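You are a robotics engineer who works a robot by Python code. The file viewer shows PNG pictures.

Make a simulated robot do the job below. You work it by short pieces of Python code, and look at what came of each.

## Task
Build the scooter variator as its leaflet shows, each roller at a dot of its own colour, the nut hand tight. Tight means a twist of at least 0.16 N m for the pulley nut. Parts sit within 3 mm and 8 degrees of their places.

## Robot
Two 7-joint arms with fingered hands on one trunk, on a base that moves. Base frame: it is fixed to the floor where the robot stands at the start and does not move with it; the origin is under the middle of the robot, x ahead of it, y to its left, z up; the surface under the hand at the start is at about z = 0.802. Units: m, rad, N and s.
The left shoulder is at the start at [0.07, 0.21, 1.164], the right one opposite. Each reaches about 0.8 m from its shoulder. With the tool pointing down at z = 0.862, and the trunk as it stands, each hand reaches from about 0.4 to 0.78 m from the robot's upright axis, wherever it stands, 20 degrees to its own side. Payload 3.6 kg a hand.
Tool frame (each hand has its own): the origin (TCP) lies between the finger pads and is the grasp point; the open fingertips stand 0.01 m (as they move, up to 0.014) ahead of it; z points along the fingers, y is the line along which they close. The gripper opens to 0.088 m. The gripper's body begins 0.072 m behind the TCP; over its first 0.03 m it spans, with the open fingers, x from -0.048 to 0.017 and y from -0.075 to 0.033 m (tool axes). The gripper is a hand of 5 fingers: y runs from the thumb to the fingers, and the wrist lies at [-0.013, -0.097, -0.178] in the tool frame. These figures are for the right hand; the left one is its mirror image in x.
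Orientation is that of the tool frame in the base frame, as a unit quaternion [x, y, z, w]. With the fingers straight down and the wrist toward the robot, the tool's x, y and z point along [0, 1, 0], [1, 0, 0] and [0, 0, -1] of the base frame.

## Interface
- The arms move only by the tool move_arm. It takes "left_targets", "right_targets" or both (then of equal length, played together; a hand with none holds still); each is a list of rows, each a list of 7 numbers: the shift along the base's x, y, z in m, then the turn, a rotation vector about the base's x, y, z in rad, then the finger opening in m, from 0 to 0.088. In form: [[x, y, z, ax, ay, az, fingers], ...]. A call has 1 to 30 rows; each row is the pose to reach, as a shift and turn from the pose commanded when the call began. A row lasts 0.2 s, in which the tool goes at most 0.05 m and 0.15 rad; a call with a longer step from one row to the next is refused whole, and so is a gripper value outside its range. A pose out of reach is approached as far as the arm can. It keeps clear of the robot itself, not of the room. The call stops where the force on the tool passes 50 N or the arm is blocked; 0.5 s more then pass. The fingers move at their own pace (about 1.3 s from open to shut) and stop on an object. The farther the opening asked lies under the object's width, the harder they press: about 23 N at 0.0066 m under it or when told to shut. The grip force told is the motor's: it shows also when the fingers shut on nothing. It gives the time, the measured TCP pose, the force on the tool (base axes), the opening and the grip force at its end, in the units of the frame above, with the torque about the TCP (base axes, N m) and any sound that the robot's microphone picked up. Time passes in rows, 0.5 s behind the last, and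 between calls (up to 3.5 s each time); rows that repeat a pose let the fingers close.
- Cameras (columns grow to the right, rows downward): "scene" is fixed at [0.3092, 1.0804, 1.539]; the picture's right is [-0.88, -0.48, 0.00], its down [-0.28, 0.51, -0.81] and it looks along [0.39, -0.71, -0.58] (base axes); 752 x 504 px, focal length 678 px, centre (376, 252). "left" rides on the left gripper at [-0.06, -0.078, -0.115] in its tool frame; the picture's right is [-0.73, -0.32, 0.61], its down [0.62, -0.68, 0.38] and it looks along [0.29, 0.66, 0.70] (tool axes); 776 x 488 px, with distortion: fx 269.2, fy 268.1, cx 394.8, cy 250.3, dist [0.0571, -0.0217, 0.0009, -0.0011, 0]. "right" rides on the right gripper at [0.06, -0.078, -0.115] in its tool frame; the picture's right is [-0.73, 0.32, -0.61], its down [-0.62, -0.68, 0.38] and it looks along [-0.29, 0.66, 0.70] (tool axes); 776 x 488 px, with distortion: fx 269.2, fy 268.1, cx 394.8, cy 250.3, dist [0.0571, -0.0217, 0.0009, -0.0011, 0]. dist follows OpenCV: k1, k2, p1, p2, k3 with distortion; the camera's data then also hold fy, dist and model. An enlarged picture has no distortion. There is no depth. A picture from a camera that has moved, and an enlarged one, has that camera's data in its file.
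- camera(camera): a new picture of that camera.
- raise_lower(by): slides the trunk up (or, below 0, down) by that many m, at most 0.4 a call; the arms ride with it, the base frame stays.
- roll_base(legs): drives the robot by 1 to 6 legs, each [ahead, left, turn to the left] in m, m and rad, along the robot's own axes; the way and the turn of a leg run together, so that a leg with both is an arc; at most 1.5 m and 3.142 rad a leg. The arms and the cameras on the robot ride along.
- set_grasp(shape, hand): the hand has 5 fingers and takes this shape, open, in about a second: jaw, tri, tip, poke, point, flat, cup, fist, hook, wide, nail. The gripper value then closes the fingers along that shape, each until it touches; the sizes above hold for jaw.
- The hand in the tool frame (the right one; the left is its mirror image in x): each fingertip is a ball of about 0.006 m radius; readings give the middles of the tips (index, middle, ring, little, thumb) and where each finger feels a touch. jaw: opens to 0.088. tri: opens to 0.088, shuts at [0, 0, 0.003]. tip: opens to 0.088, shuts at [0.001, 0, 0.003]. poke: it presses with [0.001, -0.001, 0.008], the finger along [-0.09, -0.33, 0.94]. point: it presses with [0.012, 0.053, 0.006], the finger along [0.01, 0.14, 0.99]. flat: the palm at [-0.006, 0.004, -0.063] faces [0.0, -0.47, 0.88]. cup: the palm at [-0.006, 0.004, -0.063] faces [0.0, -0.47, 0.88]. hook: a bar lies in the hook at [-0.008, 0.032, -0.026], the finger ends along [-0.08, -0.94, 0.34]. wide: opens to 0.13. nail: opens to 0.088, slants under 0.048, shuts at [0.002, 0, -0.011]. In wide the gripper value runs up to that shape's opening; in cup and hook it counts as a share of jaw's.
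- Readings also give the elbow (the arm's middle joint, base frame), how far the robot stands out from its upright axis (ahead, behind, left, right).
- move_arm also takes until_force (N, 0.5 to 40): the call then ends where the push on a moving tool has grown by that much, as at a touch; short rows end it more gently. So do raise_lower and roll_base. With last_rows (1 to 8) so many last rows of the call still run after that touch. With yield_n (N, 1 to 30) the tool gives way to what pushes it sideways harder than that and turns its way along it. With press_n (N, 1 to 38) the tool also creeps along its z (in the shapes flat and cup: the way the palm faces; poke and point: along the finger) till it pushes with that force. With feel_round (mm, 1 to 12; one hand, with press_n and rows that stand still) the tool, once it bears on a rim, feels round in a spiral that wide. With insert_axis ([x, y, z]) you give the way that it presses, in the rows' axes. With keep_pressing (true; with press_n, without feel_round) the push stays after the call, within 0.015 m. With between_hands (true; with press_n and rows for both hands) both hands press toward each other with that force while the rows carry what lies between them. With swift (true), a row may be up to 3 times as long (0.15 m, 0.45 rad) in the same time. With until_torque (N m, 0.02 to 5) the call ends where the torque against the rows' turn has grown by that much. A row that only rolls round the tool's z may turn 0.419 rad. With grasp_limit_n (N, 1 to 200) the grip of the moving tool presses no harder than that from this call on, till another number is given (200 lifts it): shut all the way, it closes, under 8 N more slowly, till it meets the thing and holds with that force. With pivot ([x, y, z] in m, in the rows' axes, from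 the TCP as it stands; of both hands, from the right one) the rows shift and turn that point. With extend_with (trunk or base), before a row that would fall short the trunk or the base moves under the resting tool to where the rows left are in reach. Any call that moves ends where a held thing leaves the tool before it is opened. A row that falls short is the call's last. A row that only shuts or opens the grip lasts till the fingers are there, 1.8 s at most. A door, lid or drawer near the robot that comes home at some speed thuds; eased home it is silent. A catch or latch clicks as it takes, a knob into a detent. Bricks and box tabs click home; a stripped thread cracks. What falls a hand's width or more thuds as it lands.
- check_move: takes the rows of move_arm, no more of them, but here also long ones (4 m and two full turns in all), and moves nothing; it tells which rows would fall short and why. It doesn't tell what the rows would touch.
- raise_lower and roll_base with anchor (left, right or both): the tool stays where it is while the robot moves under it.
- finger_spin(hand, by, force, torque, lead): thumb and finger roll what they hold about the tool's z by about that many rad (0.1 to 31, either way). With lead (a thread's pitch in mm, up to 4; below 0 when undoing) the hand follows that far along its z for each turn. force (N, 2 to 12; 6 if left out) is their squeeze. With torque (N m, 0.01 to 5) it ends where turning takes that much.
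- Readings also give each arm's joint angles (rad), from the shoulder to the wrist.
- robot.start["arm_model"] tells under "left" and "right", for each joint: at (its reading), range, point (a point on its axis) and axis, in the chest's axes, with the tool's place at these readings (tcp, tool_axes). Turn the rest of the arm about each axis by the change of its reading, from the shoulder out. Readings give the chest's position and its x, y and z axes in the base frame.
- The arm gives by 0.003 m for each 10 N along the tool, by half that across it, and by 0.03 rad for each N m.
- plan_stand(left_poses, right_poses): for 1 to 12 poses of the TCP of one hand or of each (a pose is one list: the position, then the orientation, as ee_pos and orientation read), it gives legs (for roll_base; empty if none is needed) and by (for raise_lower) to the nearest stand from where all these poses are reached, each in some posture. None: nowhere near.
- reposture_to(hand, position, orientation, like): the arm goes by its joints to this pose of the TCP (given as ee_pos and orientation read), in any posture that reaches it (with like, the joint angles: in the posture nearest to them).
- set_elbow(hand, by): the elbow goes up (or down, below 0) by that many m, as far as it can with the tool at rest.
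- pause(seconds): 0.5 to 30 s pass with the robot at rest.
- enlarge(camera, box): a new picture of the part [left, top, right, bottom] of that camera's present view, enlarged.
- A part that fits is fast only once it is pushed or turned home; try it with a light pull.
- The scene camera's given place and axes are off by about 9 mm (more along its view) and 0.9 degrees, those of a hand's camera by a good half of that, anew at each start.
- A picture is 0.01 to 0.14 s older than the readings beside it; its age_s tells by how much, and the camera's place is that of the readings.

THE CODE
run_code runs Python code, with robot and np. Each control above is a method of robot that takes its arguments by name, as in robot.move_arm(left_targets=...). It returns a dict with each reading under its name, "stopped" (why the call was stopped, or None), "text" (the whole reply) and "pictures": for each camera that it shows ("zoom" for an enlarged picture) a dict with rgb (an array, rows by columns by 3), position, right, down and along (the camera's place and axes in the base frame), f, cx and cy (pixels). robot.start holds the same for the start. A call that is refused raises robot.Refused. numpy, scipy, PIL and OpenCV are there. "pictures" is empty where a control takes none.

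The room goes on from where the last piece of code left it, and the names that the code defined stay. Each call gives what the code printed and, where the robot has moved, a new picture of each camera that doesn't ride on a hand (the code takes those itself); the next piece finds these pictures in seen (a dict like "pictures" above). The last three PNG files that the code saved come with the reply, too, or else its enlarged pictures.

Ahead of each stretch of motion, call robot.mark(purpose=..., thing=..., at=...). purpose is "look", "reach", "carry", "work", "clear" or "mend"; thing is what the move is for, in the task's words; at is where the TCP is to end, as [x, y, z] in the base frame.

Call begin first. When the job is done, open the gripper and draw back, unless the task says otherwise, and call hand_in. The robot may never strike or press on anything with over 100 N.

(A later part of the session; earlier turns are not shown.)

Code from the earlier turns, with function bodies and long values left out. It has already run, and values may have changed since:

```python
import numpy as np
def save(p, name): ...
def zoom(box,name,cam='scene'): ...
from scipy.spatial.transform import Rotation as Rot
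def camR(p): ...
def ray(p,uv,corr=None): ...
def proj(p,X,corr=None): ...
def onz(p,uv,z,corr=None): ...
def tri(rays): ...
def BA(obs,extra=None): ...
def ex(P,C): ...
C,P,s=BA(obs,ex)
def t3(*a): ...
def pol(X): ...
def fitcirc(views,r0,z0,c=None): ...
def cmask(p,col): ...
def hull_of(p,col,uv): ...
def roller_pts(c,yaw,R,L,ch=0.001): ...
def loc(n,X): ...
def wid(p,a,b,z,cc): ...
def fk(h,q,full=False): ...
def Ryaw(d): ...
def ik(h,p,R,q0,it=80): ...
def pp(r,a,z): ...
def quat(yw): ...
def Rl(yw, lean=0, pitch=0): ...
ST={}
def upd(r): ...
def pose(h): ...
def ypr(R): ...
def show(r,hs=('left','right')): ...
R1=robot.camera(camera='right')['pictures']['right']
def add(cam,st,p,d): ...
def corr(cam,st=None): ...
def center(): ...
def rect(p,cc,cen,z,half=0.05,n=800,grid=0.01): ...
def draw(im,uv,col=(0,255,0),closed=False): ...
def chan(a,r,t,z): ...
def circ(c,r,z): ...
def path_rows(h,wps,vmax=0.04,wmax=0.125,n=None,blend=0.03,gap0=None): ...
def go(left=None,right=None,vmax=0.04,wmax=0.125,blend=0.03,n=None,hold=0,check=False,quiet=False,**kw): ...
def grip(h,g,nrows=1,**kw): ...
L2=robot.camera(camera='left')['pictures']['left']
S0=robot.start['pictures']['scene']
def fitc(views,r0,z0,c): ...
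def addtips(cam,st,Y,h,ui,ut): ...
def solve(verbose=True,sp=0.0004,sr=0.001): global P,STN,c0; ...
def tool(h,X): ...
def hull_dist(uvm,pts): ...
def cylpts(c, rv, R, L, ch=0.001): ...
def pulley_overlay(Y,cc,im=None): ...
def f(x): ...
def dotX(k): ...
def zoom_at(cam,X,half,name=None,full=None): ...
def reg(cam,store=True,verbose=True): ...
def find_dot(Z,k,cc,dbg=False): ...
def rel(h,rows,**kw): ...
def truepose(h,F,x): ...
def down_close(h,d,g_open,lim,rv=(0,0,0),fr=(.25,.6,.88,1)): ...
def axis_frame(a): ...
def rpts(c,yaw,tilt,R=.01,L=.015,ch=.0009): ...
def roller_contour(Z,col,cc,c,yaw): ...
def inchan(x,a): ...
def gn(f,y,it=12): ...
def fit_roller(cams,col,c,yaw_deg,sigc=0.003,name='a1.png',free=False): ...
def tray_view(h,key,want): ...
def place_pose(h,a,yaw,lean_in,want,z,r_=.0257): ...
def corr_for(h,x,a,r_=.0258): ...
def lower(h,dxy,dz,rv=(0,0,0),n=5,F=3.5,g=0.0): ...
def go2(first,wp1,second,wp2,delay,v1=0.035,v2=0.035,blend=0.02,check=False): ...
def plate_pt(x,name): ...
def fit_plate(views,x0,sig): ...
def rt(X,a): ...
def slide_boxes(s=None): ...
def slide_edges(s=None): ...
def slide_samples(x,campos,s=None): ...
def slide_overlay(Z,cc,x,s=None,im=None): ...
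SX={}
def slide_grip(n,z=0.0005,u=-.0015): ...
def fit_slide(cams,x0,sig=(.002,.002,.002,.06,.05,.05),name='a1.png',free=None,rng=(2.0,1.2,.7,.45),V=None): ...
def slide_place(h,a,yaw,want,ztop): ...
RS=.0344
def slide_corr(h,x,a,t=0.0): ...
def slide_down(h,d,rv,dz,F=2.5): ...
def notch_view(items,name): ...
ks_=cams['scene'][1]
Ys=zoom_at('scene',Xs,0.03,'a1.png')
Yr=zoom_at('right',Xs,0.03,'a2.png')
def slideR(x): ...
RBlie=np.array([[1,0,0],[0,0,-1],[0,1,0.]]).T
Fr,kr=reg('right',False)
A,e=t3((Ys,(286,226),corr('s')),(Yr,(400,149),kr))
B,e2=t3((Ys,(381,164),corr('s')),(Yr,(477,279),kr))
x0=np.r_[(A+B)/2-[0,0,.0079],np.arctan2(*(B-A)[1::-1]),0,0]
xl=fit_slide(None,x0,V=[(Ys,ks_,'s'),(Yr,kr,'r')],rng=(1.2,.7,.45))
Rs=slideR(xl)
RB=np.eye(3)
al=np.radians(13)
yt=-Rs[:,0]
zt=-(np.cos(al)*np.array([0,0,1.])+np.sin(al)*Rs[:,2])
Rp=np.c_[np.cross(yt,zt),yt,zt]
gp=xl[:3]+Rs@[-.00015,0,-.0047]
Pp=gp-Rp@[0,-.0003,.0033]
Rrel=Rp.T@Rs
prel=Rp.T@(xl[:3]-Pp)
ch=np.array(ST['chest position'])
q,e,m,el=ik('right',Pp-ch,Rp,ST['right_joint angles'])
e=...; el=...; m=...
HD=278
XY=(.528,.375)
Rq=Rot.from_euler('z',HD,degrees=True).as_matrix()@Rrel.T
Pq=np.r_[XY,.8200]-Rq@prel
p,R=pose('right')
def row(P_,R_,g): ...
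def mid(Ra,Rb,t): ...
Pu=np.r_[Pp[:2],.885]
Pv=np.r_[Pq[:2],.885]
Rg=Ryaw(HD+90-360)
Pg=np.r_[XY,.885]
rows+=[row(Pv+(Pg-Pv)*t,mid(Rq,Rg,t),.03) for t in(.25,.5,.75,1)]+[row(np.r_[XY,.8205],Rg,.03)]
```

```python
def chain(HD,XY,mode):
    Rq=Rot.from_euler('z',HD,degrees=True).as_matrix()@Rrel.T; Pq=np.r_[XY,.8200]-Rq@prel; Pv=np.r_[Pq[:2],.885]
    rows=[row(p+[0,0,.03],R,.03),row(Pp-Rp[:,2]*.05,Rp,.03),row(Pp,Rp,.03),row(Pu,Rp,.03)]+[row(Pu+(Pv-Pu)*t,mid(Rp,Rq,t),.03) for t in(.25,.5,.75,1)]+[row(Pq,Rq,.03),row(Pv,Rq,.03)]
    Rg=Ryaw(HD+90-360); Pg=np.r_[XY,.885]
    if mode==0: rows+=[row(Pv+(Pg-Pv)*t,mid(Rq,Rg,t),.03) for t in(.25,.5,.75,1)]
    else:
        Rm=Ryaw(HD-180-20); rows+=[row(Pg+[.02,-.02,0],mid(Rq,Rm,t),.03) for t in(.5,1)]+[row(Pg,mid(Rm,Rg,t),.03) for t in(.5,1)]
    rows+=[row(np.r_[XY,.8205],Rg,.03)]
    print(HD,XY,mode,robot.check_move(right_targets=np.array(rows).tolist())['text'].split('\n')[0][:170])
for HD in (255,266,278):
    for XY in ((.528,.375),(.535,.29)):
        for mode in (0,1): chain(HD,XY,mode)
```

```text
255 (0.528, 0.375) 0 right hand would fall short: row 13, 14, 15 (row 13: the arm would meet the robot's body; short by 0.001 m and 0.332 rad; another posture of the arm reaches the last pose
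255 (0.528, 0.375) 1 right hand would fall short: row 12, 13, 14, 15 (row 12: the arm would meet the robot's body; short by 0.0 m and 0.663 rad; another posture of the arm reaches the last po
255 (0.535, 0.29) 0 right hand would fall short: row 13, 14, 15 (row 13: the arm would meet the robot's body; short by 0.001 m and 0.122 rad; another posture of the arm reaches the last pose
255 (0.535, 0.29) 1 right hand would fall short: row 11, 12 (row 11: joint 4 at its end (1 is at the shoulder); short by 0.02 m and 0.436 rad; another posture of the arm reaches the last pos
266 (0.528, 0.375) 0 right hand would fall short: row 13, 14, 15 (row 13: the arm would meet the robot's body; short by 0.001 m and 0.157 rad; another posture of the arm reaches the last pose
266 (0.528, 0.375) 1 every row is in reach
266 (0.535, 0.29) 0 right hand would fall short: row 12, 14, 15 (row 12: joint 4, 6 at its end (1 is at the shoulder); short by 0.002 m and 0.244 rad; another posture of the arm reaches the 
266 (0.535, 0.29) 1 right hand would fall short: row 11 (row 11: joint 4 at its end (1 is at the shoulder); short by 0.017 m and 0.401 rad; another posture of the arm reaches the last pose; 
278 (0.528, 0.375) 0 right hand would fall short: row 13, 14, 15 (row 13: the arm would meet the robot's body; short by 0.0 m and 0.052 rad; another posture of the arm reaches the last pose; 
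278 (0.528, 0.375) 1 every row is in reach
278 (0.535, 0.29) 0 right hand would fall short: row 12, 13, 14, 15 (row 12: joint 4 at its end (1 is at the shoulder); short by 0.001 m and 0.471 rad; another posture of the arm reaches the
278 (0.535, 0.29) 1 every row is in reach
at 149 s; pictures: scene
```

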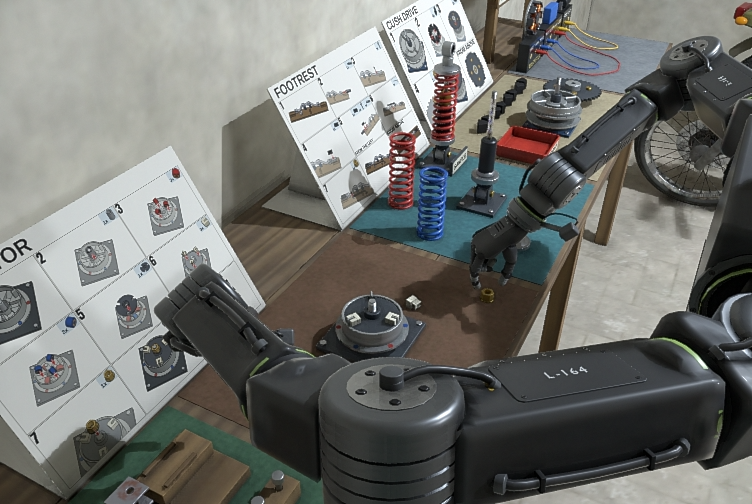

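```python
robot.mark(purpose='mend',thing='slide',at=Pp.tolist())
p,R=pose('right'); Ppre=Pp-Rp[:,2]*.02
r=go(right=[(p+[0,0,.025],None,None),(Pp-Rp[:,2]*.05,Rp,0.031),(Ppre,None,None)],vmax=0.025,blend=0.015); print(ST['right_fingertips'])
RB=RBlie
Fr=robot.camera(camera='right')['pictures']['right']; Fs=robot.camera(camera='scene')['pictures']['scene']
x=fit_slide({'right':(Fr,corr('r'))},xl,sig=(.0015,.0015,.0006,.03,.003,.003),rng=(2.5,1.5,.8,.45)); print('in tool',tool('right',x[:3])*1000,'known',tool('right',xl[:3])*1000,'want',prel*1000)
RB=np.eye(3)
Ys=zoom([350,170,520,340],'a2.png'); Ys2=zoom_at('scene',xl[:3]+[0,0,.01],0.04,'a3.png')
```

```text
t 151.2 stopped None
right [0.6769 0.2766 0.8355] [ 74.62 -12.65   3.32] F [-0.1, -0.1, -0.8] T [0.02, -0.01, -0.01] gap 0.0273 grip 0.1 q [ 1.42  0.65 -1.82  1.35  2.2  -0.86 -0.86]
  > right joints allow a turn about the tool's z of: [0.524, -0.698]
[[0.0002, 0.0215, 0.0042], [-0.0072, -0.0032, -0.0399], [-0.0213, -0.0056, -0.0472], [-0.0312, -0.0077, -0.0523], [0.0005, -0.0223, 0.0029]]
slide [0.675  0.2743 0.8107] [-106.1    0.     0. ] {}
in tool [-4.5041 -2.6343 24.3731] known [-6.7297 -2.4637 24.2945] want [-4.778  -0.45    3.1024]
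at 151 s; pictures: scene, a1.png, a2.png, a3.png
```

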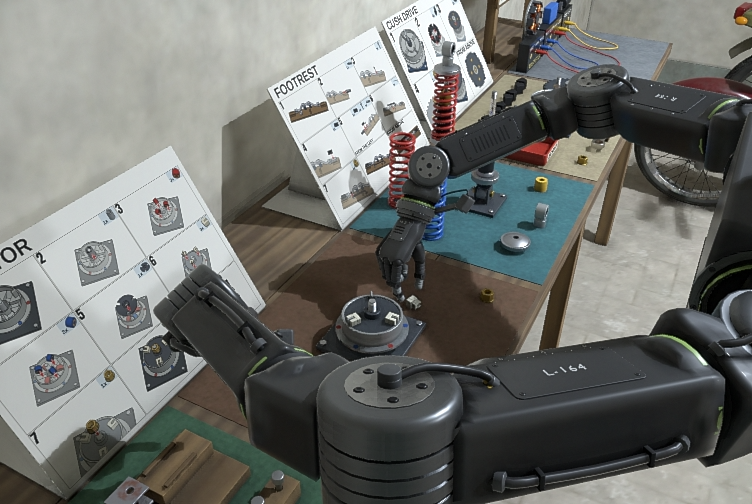

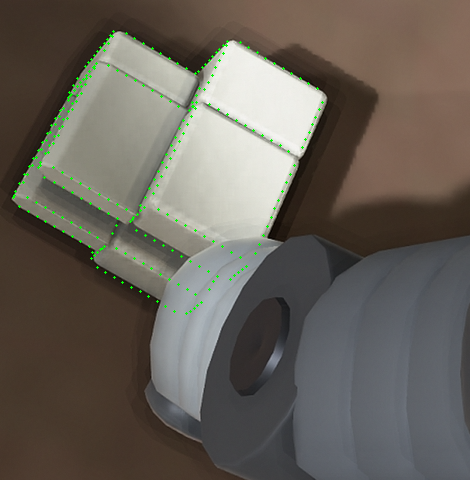

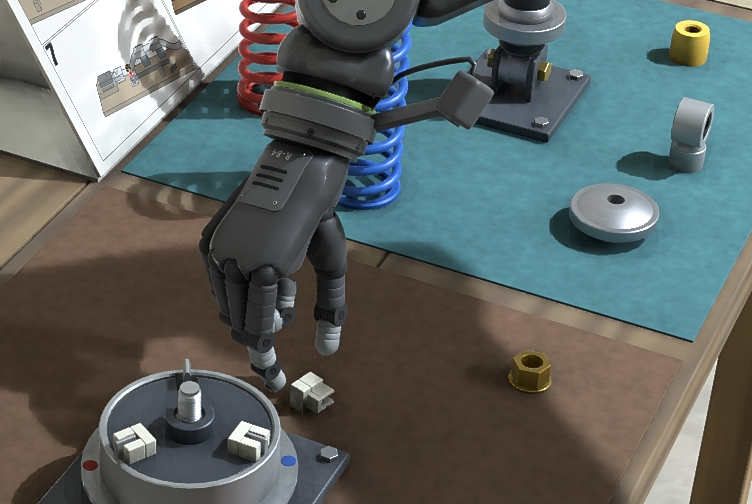

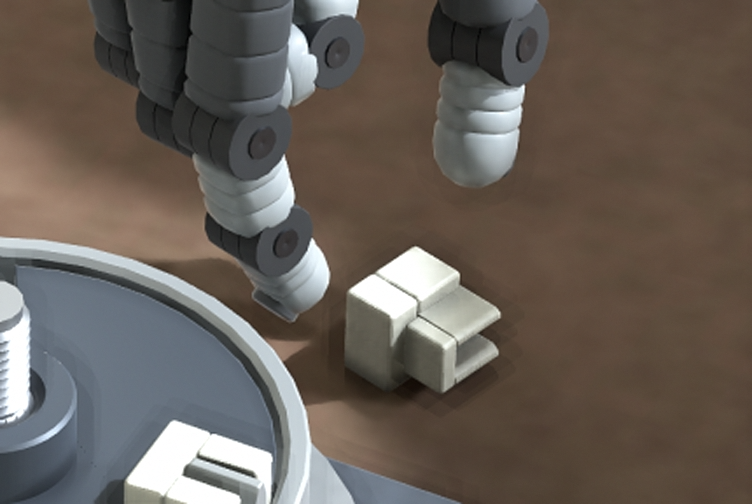

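```python
p,R=pose('right'); d=R@np.array([-.0003,-.002,.021]); print(d)
dl=R@np.array([-.0003,-.002,0]); da=R@np.array([0,0,.021]); rz=np.radians(-.6)
rows=[[*(dl*min(1,2*t)+da*t),0,0,rz*min(1,2*t),.031] for t in(.25,.6,.88,1,1)]+[[*d,0,0,rz,0]]
r=rel('right',rows,grasp_limit_n=5); print(ST['right_fingertips'])
RB=RBlie
Fr=robot.camera(camera='right')['pictures']['right']
p,R=pose('right'); x=fit_slide({'right':(Fr,corr('r'))},np.r_[p+R@[-.0045,-.0006,.0031],xl[3],0,0],sig=(.001,.001,.001,.03,.03,.03),rng=(1.5,.8,.45)); print('in tool',tool('right',x[:3])*1000)
Rs=slideR(x); RB=np.eye(3); Ys2=zoom_at('scene',xl[:3]+[0,0,.005],0.03,'a2.png')
```

```text
[-0.0049 -0.0008 -0.0205]
t 153.7 stopped None
right [0.673  0.2736 0.8138] [ 74.07 -12.42   3.24] F [-0.3, -0.2, -0.4] T [0.01, 0.0, -0.01] gap 0.0083 grip 4.7 q [ 1.37  0.65 -1.81  1.34  2.18 -0.83 -0.87]
  > left_mean force: [-0.11, -0.24, -0.04]
  > right_mean force: [0.04, 0.01, 0.27]
  > right_touch: [[-0.0003, 0.007, 0.0038], -, -, -, [-0.0001, -0.0086, 0.002]]
  > right joints allow a turn about the tool's z of: [0.524, -0.698]
[[0.0008, 0.0114, 0.0041], [-0.0071, -0.0029, -0.0433], [-0.0209, -0.0056, -0.0496], [-0.0311, -0.0071, -0.0551], [0.0006, -0.0129, 0.0035]]
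slide [0.6751 0.2722 0.8114] [-105.     2.1    0.8] {}
in tool [-2.8981 -0.7028  1.7572]
at 154 s; pictures: scene, a1.png, a2.png
```

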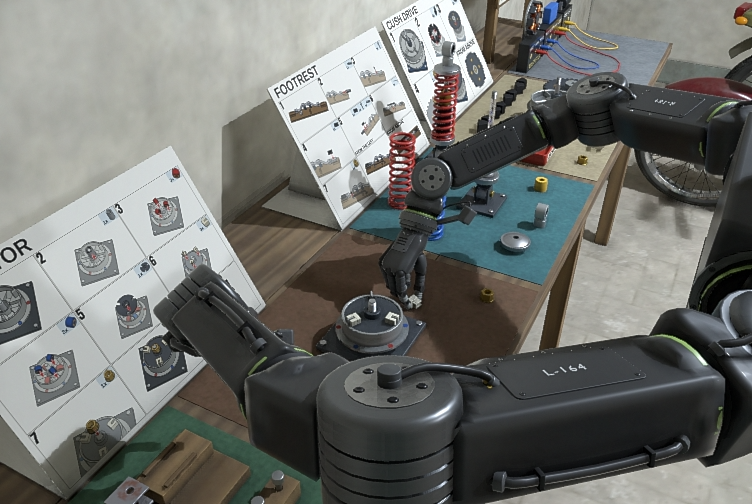

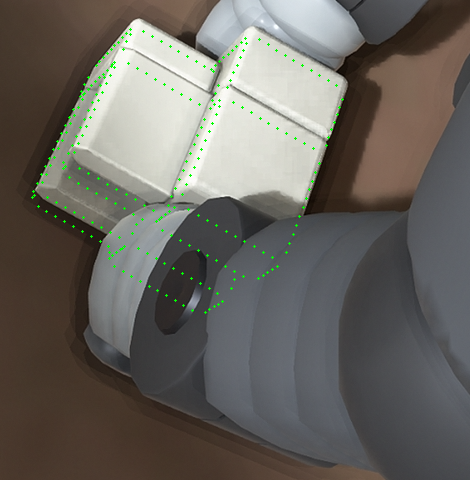

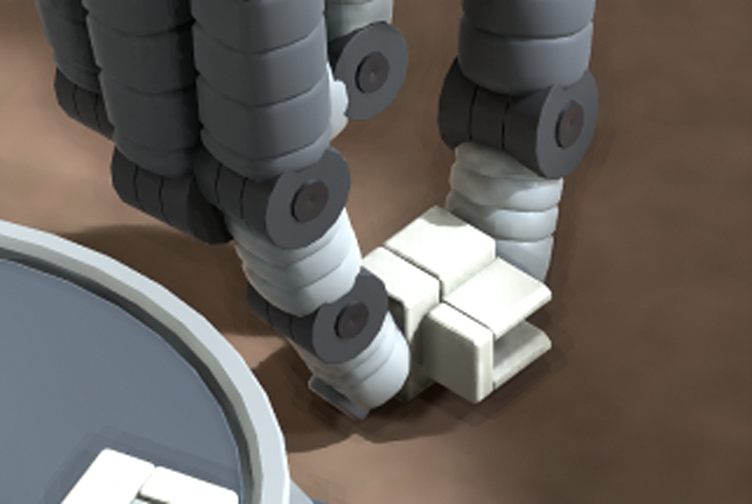

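```python
robot.mark(purpose='mend',thing='slide',at=Pq.tolist())
p,R=pose('right')
wp=[(np.r_[p[:2],.885],None,None),(np.r_[Pq[:2],.885],Rq,None),(np.r_[Pq[:2],.832],None,None)]
rows=path_rows('right',wp,.03,.125,None,.015); t=robot.check_move(right_targets=rows.tolist())['text']; print(t.split('\n')[0])
if t.startswith('every'):
    r=rel('right',rows,until_force=None) if False else rel('right',rows)
    p,R=pose('right'); Xc=p+R@prel
    Ys=zoom_at('scene',Xc,0.05,'a2.png'); Yr=zoom_at('right',Xc,0.04,'a1.png'); Yl=zoom_at('left',Xc,0.05,'a3.png'); print(ST['right_elbow'],ST['right_fingertips'])
```

```text
every row is in reach
t 158.1 stopped None
right [0.5233 0.3777 0.8343] [98.34 55.23  8.06] F [0.1, -0.2, -0.1] T [-0.01, -0.01, 0.0] gap 0.0073 grip 5.7 q [ 0.78  0.77 -1.88  2.22 -0.96 -0.86  0.29]
  > right_touch: [[0.0009, 0.0065, 0.0038], -, -, -, [0.0013, -0.0095, 0.0029]]
  > right joints allow a turn about the tool's z of: [3.316, -1.92]
[0.382, -0.0233, 0.9789] [[0.0, 0.0102, 0.0035], [-0.0065, -0.0017, -0.0468], [-0.0218, -0.0038, -0.0543], [-0.0316, -0.0047, -0.0581], [0.0011, -0.013, 0.003]]
at 158 s; pictures: scene, a2.png, a1.png, a3.png
```

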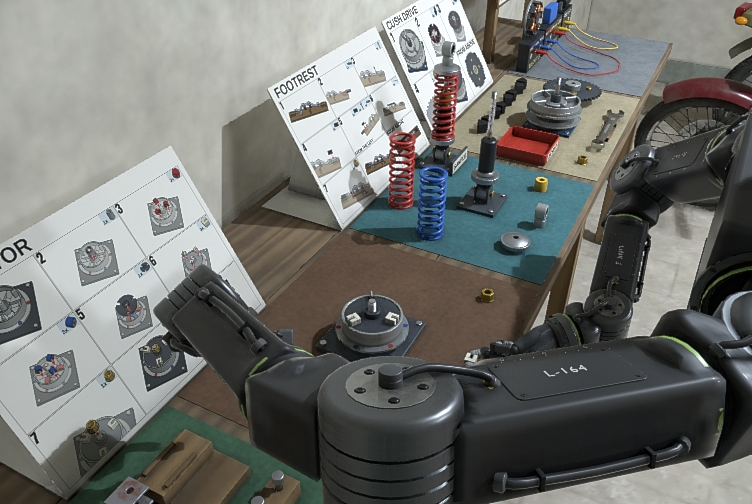

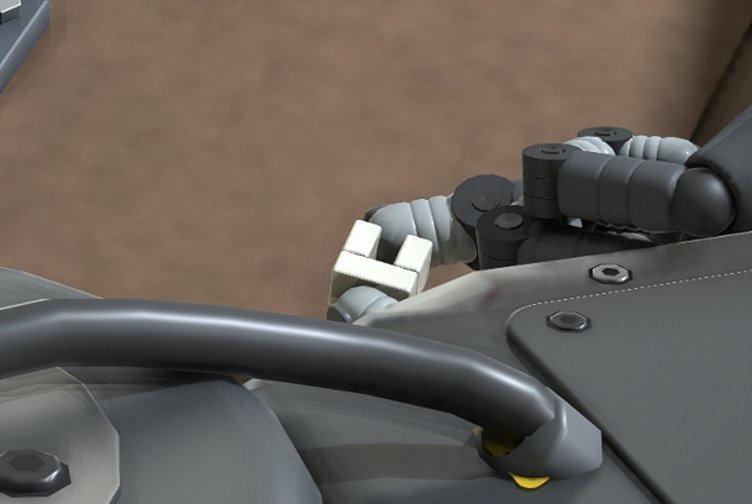

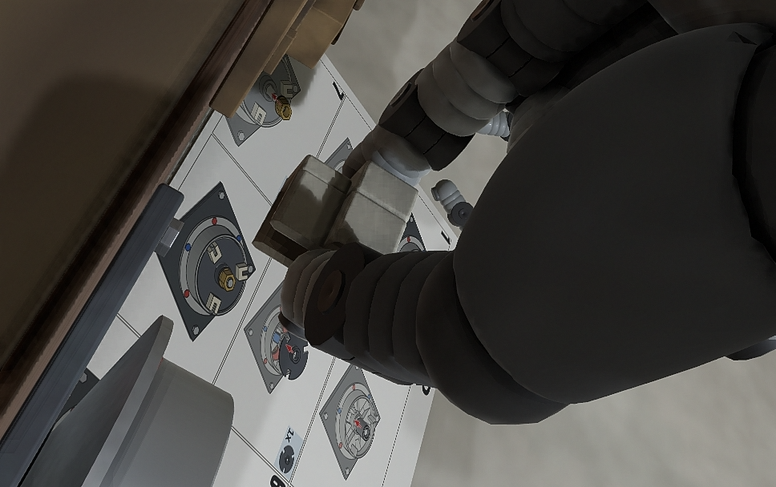

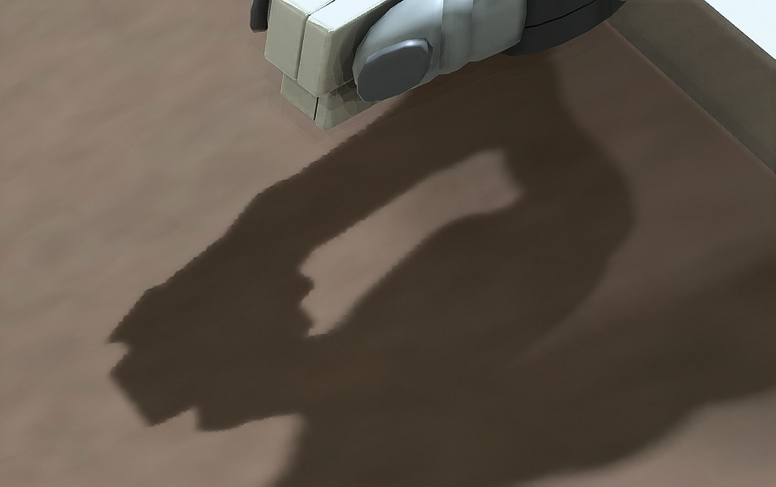

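```python
RB=np.eye(3)
cams={'right':(robot.camera(camera='right')['pictures']['right'],corr('r')),'scene':(robot.camera(camera='scene')['pictures']['scene'],ks_)}
x0=np.r_[p+R@[-.0035,-.001,.003],np.radians(HD),0,0]
x=fit_slide(cams,x0,sig=(.002,.002,.002,.05,.05,.05),rng=(2.2,1.5,.8,.45)); print('in tool',tool('right',x[:3])*1000)
```

```text
slide [0.5272 0.3759 0.837 ] [275.1   2.4  -0.1] {}
in tool [-3.4369 -2.3492  2.9264]
at 158 s; pictures: a1.png
```

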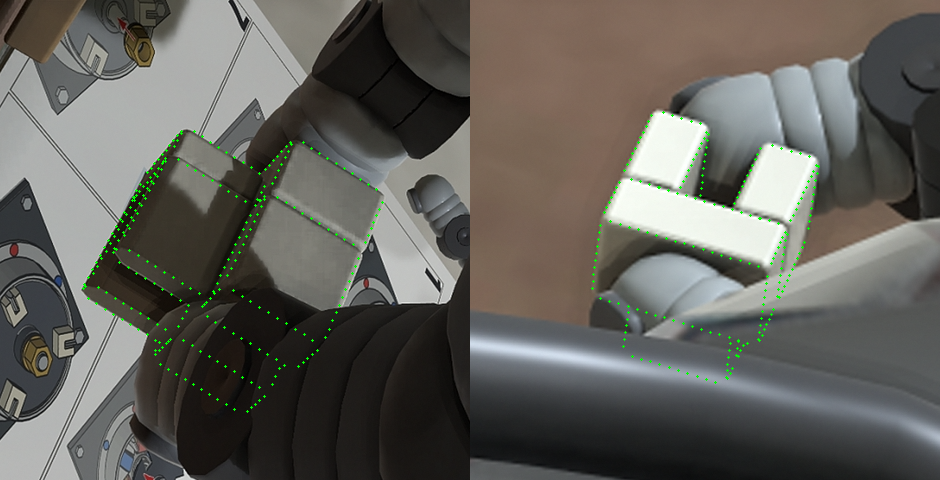

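```python
rx=np.radians(-2)
r=rel('right',[[0,0,-z,rx*min(1,z/.008),0,0,0] for z in(.004,.008,.012,.0145,.016,.0175)],until_force=2.2)
r=grip('right',0.032)
cams={'right':(robot.camera(camera='right')['pictures']['right'],corr('r')),'left':reg('left',False)}
x=fit_slide(cams,np.r_[x[:2],.8202,x[3],0,0],sig=(.002,.002,.001,.05,.02,.02),rng=(2.2,1.5,.8,.45))
```

```text
t 159.6 stopped None
right [0.5237 0.3766 0.8142] [98.48 55.26  7.77] F [-0.4, 0.3, 0.5] T [0.01, -0.01, 0.02] gap 0.0083 grip 5.1 q [ 0.77  0.74 -1.9   2.17 -0.98 -0.86  0.3 ]
  > right_touch: [[-0.0003, 0.0072, 0.0035], -, -, -, [0.0001, -0.0093, 0.0023]]
  > right joints allow a turn about the tool's z of: [3.316, -1.92]
t 161.4 stopped None
right [0.5236 0.3766 0.8139] [98.48 55.23  7.76] F [-0.1, 0.1, 0.0] T [0.02, -0.01, -0.03] gap 0.0322 grip 0.0 q [ 0.77  0.74 -1.9   2.17 -0.98 -0.86  0.3 ]
  > left_mean force: [0.09, 0.11, 0.14]
  > right_mean force: [0.01, 0.17, 0.15]
  > right joints allow a turn about the tool's z of: [3.316, -1.92]
  tips [[0.0002, 0.0221, 0.0026], [-0.008, -0.0027, -0.0398], [-0.0217, -0.0053, -0.0465], [-0.0299, -0.0073, -0.0527], [-0.0004, -0.0229, 0.0032]]
left l98 ['dR0', 'dB1', 'dR1'] [ 1.1 -0.3 -0.9  0.7  0.6  0.7] res mm 0.07
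slide [0.5257 0.3741 0.8188] [275.2  -0.8  -0.1] {}
at 161 s; pictures: scene, a1.png
```

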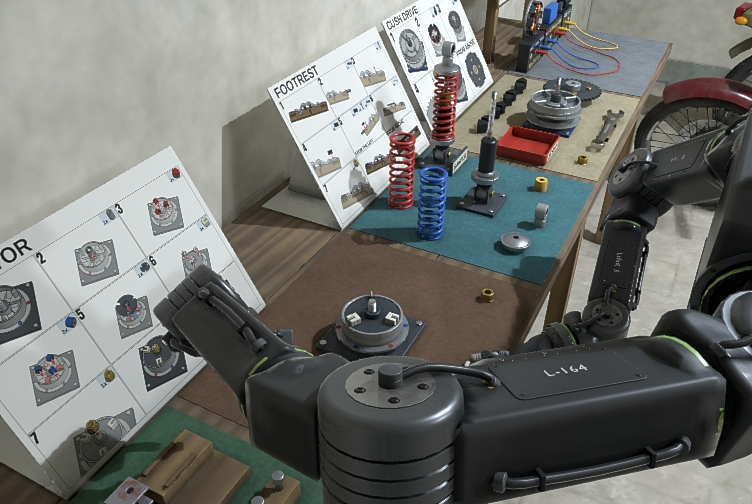

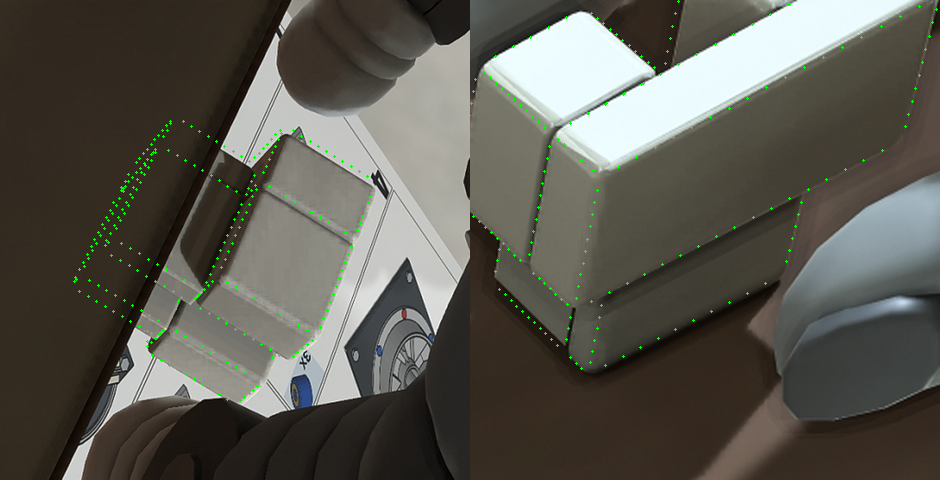

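```python
SX['S3']=np.r_[x[:2],.8202,x[3],0,0]; g=slide_grip('S3'); yw=np.degrees(x[3])+90-360
robot.mark(purpose='mend',thing='slide',at=g.tolist())
p,R=pose('right')
wp=[(np.r_[p[:2],.875],None,None),(np.r_[g[:2]+[.02,-.02],.885],Ryaw(78),None),(np.r_[g[:2],.875],Ryaw(yw),0.029),(np.r_[g[:2],.838],None,None)]
rows=path_rows('right',wp,.03,.14,None,.008); print(len(rows))
t=robot.check_move(right_targets=rows.tolist())['text']; print(t.split('\n')[0])
st=np.diff(np.vstack([np.zeros(7),rows]),axis=0); print(np.linalg.norm(st[:,:3],axis=1).max(),max((Rot.from_rotvec(rows[i+1,3:6])*Rot.from_rotvec(rows[i,3:6]).inv()).magnitude() for i in range(len(rows)-1)))
print('lowest cam',min((p+r_[:3]+Rot.from_rotvec(r_[3:6]).as_matrix()@R@[.06,-.078,-.115])[2] for r_ in rows if (p+r_[:3]+Rot.from_rotvec(r_[3:6]).as_matrix()@R@[.06,-.078,-.115])[0]>.43))
```

```text
24
every row is in reach
0.0273066727655804 0.1390923781166183
lowest cam 0.953
at 161 s; pictures: scene
```

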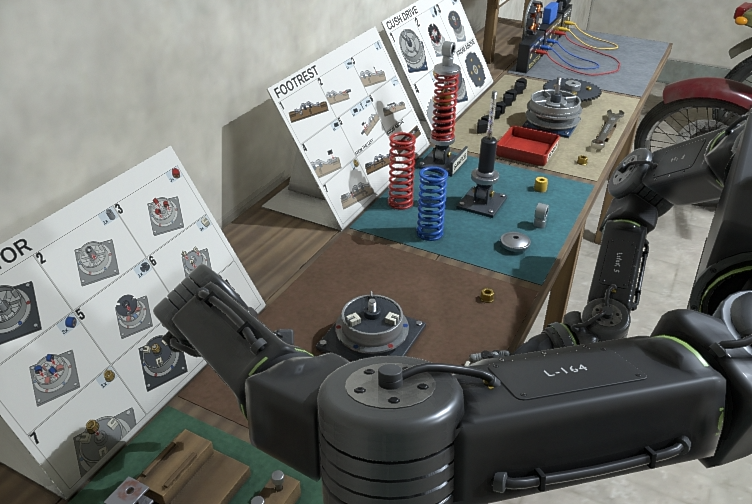

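```python
r=rel('right',rows); print(ST['right_fingertips'])
Fr=robot.camera(camera='right')['pictures']['right']; Fl,kl=reg('left',False)
x=fit_slide({'right':(Fr,corr('r'))},SX['S3'],sig=(.002,.002,.0006,.03,.003,.003),rng=(3,2,1.2,.7,.45)); print('in tool',tool('right',x[:3])*1000, 'known in tool',tool('right',SX['S3'][:3])*1000)
```

```text
t 167.6 stopped None
right [0.5253 0.3757 0.8389] [ 5.27 -0.15 -0.17] F [-0.6, 0.1, 0.1] T [-0.03, -0.05, 0.02] gap 0.0295 grip 0.3 q [ 1.69  0.23 -2.2   2.26  0.66 -1.38  2.21]
  > right joints allow a turn about the tool's z of: [1.047, -6.283]
[[0.0004, 0.0208, 0.0029], [-0.008, -0.0027, -0.0398], [-0.0217, -0.0053, -0.0465], [-0.0299, -0.0073, -0.0527], [0.0006, -0.0215, 0.003]]
left l99 ['dR0', 'dB1', 'dR1'] [ 1.  -0.3 -1.1  0.6  0.7  0.6] res mm 0.08
slide [0.5267 0.3757 0.8202] [274.5   0.1  -0.1] {}
in tool [-0.0322  1.4868 18.7432] known in tool [-1.6021  0.3045 18.7036]
at 168 s; pictures: scene, a1.png
```

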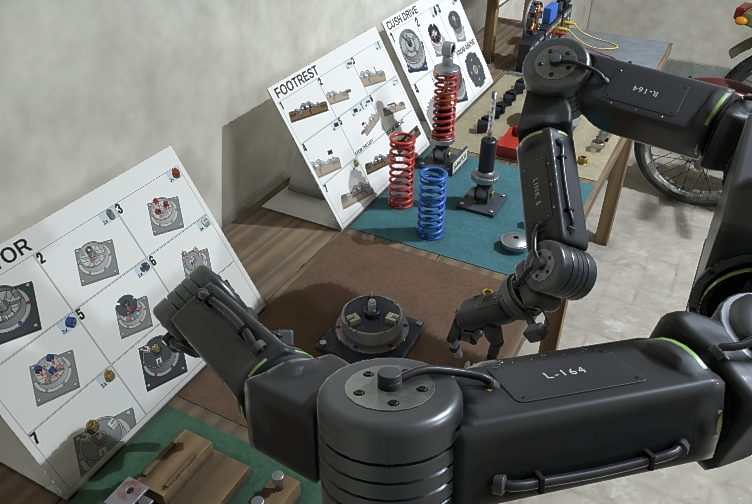

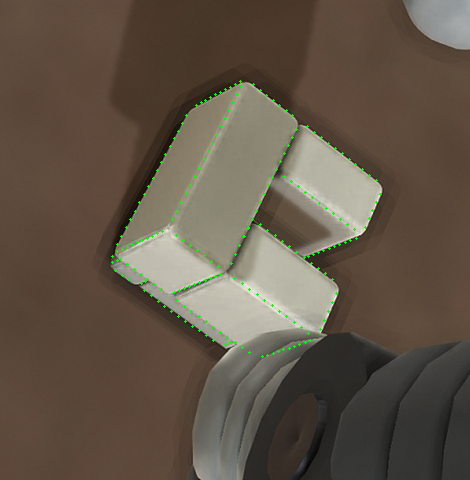

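```python
p,R=pose('right'); d=R@np.array([.0009,.0016,.0179]); print(d)
r=down_close('right',d,0.029,5,rv=(0,0,np.radians(-.5)))
assert 0.006<ST['right_finger_gap']<0.017
wantS=[-.0015,-.0005,.0008]
tgt,Rt=slide_place('right',301,31,wantS,.883)
robot.mark(purpose='mend',thing='slide',at=[tgt[0],tgt[1],.861])
p,R=pose('right')
r=go(right=[([p[0],p[1],.90],None,None),([tgt[0],tgt[1],.903],Rt,None),(tgt,None,None)],vmax=0.03,blend=0.02)
cams={'right':reg('right'),'left':reg('left',False),'scene':reg('scene',False)}
p,R=pose('right'); x=fit_slide(cams,np.r_[p+R@wantS,np.radians(301),0,0],rng=(2.5,2,1.2,.7,.45)); print(rt(x[:3],301),'in tool',tool('right',x[:3])*1000)
notch_view([('right',301),('left',301),('scene',301)],'a2.png')
```

```text
[ 0.0015  0.001  -0.0179]
t 170.2 stopped None
right [0.5276 0.3784 0.8209] [ 4.78 -0.16 -0.01] F [-0.2, -0.6, 0.3] T [-0.02, 0.02, 0.01] gap 0.0102 grip 5.4 q [ 1.64  0.21 -2.23  2.21  0.62 -1.37  2.23]
  > left_mean force: [0.02, -0.16, -0.09]
  > right_mean force: [0.21, -0.09, 0.01]
  > right_touch: [[0.0001, 0.0079, 0.0024], -, -, -, [0.0002, -0.0075, 0.002]]
  > right joints allow a turn about the tool's z of: [1.047, -4.887]
  tips [[-0.0003, 0.0122, 0.004], [-0.0081, -0.0029, -0.0438], [-0.0208, -0.0057, -0.0493], [-0.0294, -0.0069, -0.0561], [0.0003, -0.0118, 0.0032]]
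t 173.2 stopped None
right [0.7091 0.3449 0.8849] [30.92 -0.06 -0.1 ] F [0.1, -0.5, 0.8] T [-0.02, -0.02, -0.01] gap 0.0092 grip 5.3 q [ 1.8   0.45 -2.16  1.72  1.06 -0.62  1.09]
  > right_touch: [[-0.0002, 0.0081, 0.0042], -, -, -, [0.0, -0.0083, 0.0033]]
  > right joints allow a turn about the tool's z of: [1.92, -0.175]
right r100 ['dR1', 'dB2'] [ 0.5 -0.5 -0.8  0.   0.1  0.3] res mm 0.09
left l101 ['dR0', 'dB1', 'dR1'] [ 1.1 -0.3 -0.9  0.7  0.6  0.8] res mm 0.08
scene s ['dR0', 'dB1', 'dR1', 'dB2'] [ 0.  -0.1 -0.7  0.1 -0.   0.3] res mm 0.15
slide [0.7102 0.3441 0.8836] [302.1  -0.8   1.2] {}
[ 36.1  -1.2 883.6] in tool [-1.2672  0.57    1.3133]
at 173 s; pictures: scene, a1.png, a2.png
```

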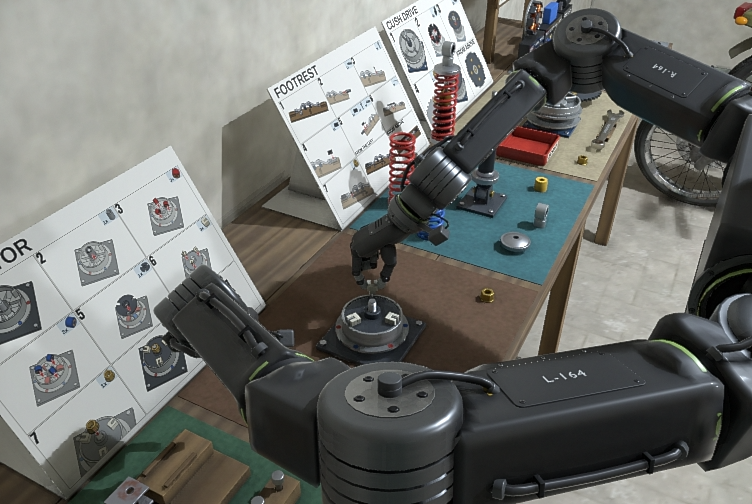

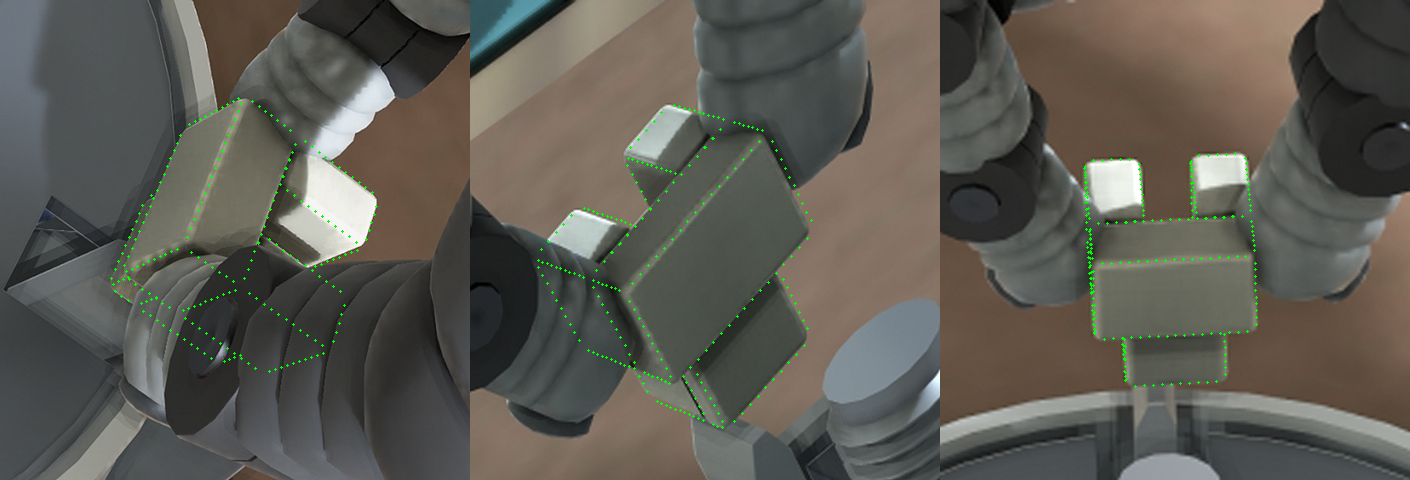

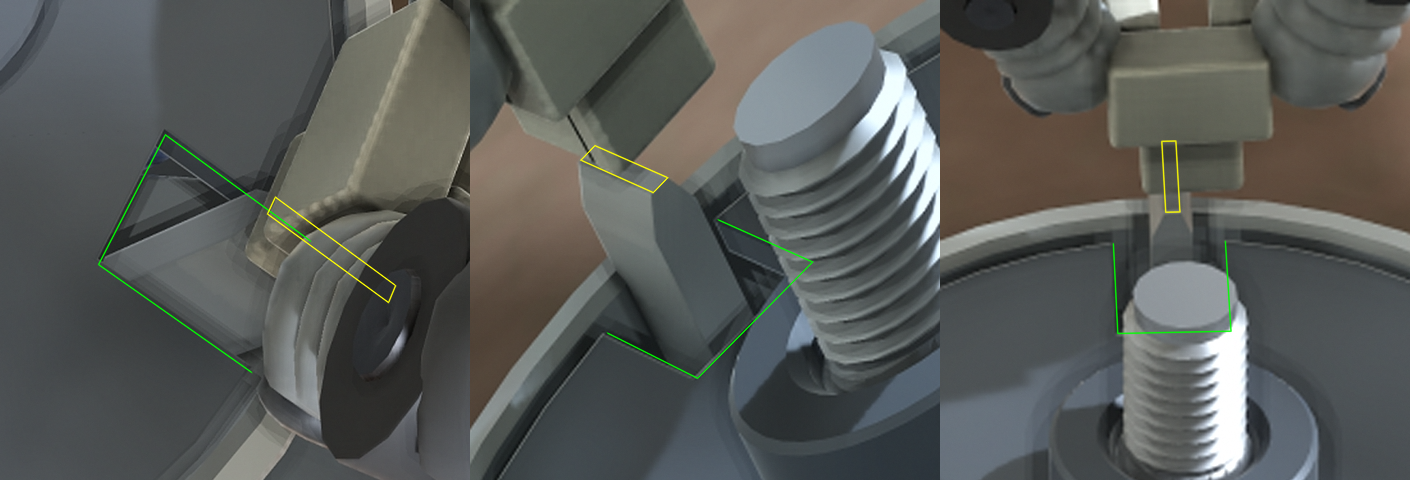

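```python
d,rv=slide_corr('right',x,301,t=.0001); print(d,np.degrees(rv))
r=slide_down('right',d,rv,x[2]-.8615)
cams={'right':reg('right'),'left':reg('left',False),'scene':reg('scene',False)}
p,R=pose('right'); x=fit_slide(cams,np.r_[chan(301,RS,0,p[2]-.001),np.radians(301),0,0]); print(rt(x[:3],301),'in tool',tool('right',x[:3])*1000)
```

```text
[0.0003 0.0022] [ 0.7812 -1.1881 -1.0618]
t 175.4 stopped None
right [0.7089 0.3466 0.8626] [29.84  1.09  0.96] F [0.6, -0.4, 0.9] T [0.01, 0.01, -0.01] gap 0.0092 grip 5.0 q [ 1.72  0.46 -2.14  1.71  0.93 -0.63  1.18]
  > right_touch: [[0.0001, 0.0086, 0.0041], -, -, -, [-0.0001, -0.0079, 0.0027]]
  > right joints allow a turn about the tool's z of: [1.92, -0.175]
right r103 ['dR1', 'dB2'] [ 0.1  0.4 -0.4 -0.4  0.1  0.3] res mm 0.06
left l104 ['dR0', 'dB1', 'dR1'] [ 1.1 -0.3 -0.9  0.7  0.7  0.7] res mm 0.07
scene s ['dR0', 'dB1', 'dR1', 'dB2'] [ 0.  -0.1 -0.7  0.1 -0.   0.3] res mm 0.15
slide [0.7103 0.3463 0.8617] [300.4   0.2   0.1] {}
[ 34.3  -0.  861.7] in tool [-0.999   1.07    0.9655]
at 175 s; pictures: scene, a1.png
```

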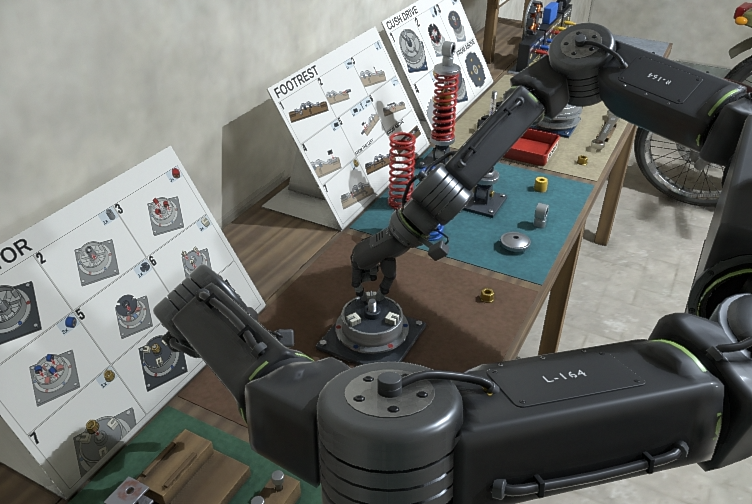

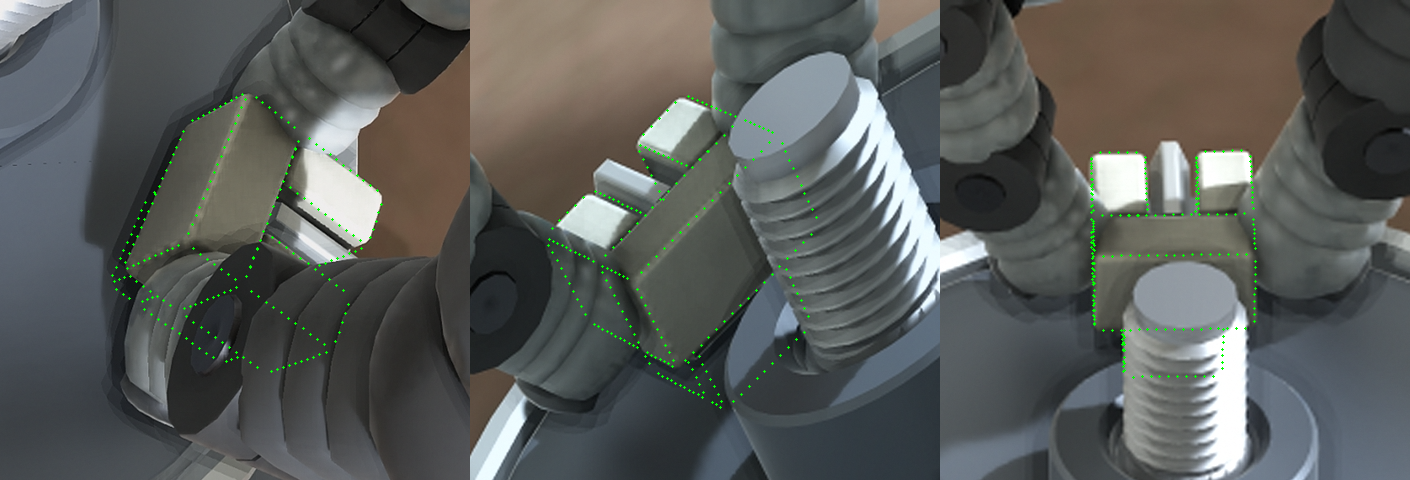

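```python
robot.mark(purpose='clear',thing='slide',at=[tgt[0],tgt[1],.895])
r=grip('right',0.025)
cams={'right':reg('right',False),'left':reg('left',False),'scene':reg('scene',False)}
x=fit_slide(cams,np.r_[chan(301,RS,0,.86),np.radians(301),0,0]); print(rt(x[:3],301))
```

```text
t 177.2 stopped None
right [0.7089 0.3468 0.8622] [29.84  1.09  0.96] F [-0.2, 1.2, 0.6] T [0.0, 0.0, 0.01] gap 0.0246 grip 0.1 q [ 1.72  0.45 -2.14  1.71  0.92 -0.63  1.18]
  > left_mean force: [0.11, -0.25, -0.13]
  > right_mean force: [-0.17, 0.04, 0.22]
  > right joints allow a turn about the tool's z of: [1.92, -0.175]
  tips [[-0.0008, 0.0184, 0.0026], [-0.0074, -0.0043, -0.0408], [-0.0208, -0.0052, -0.0483], [-0.0297, -0.0065, -0.0529], [-0.0001, -0.0187, 0.0022]]
right r106 ['dR1', 'dB2'] [ 0.5  0.3 -0.9 -0.2  0.1  0.1] res mm 0.06
left l107 ['dR0', 'dB1', 'dR1'] [ 1.1 -0.3 -0.9  0.7  0.7  0.7] res mm 0.07
scene s ['dR0', 'dB1', 'dR1', 'dB2'] [ 0.  -0.1 -0.7  0.1 -0.   0.3] res mm 0.15
slide [0.7102 0.3466 0.8603] [300.4   0.3  -0.4] {}
[ 34.   -0.  860.3]
at 177 s; pictures: scene, a1.png
```

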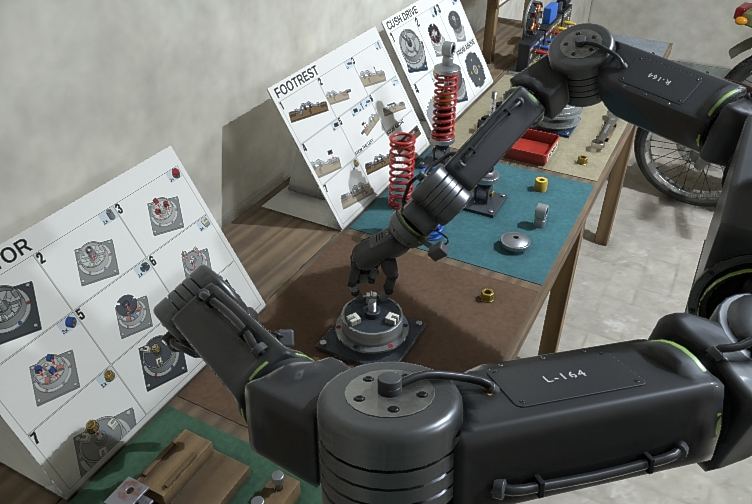

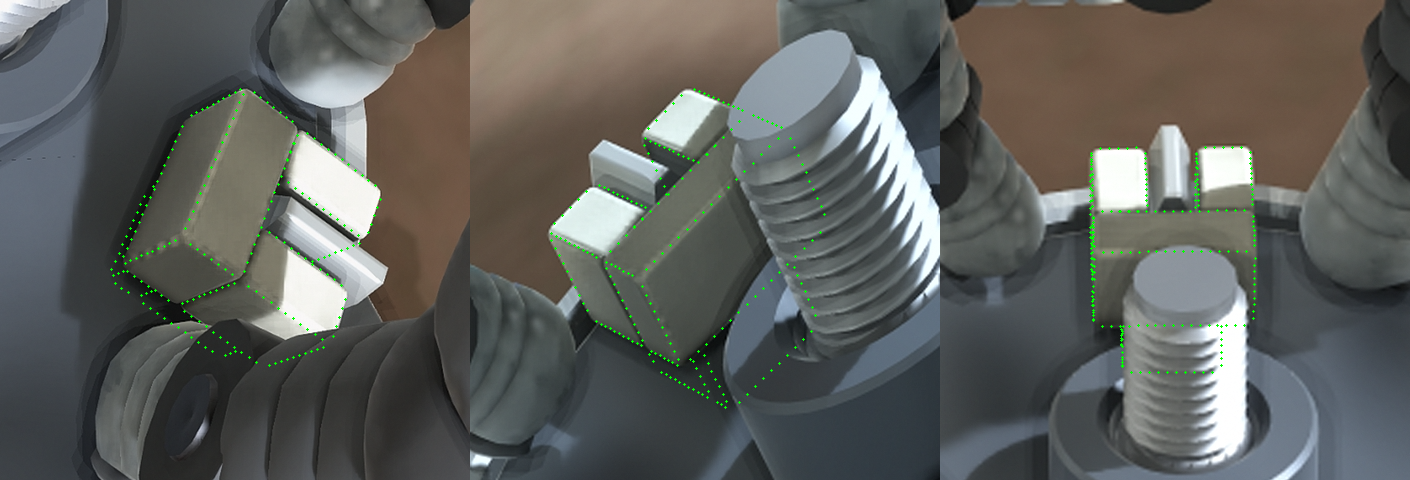

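```python
g=np.array([.5691,.1944,.8147])
robot.mark(purpose='reach',thing='pulley nut',at=g.tolist())
p,R=pose('right')
r=go(right=[([p[0],p[1],.90],None,0.025),([g[0],g[1],.885],Ryaw(41.7),0.034),([g[0],g[1],.834],None,None)],vmax=0.033,blend=0.018)
print(ST['right_fingertips'])
Yr=zoom_at('right',P['nut'],0.025,'a1.png')
Ys=zoom_at('scene',P['nut']+[0,0,.008],0.035,'a2.png')
zoom([332,286,412,346],'a3.png');
```

```text
t 180.7 stopped None
right [0.5708 0.1947 0.8339] [41.59  0.1  -0.05] F [0.6, 0.1, 0.2] T [0.0, -0.05, 0.01] gap 0.0352 grip 0.0 q [ 1.64  1.15 -2.19  2.2   0.79 -0.55  0.71]
  > right joints allow a turn about the tool's z of: [2.094, -0.175]
[[0.0006, 0.0218, 0.0036], [-0.0072, -0.0028, -0.0397], [-0.0214, -0.0059, -0.0459], [-0.0307, -0.0066, -0.0517], [-0.0002, -0.024, 0.0013]]
at 181 s; pictures: scene, a1.png, a2.png, a3.png
```

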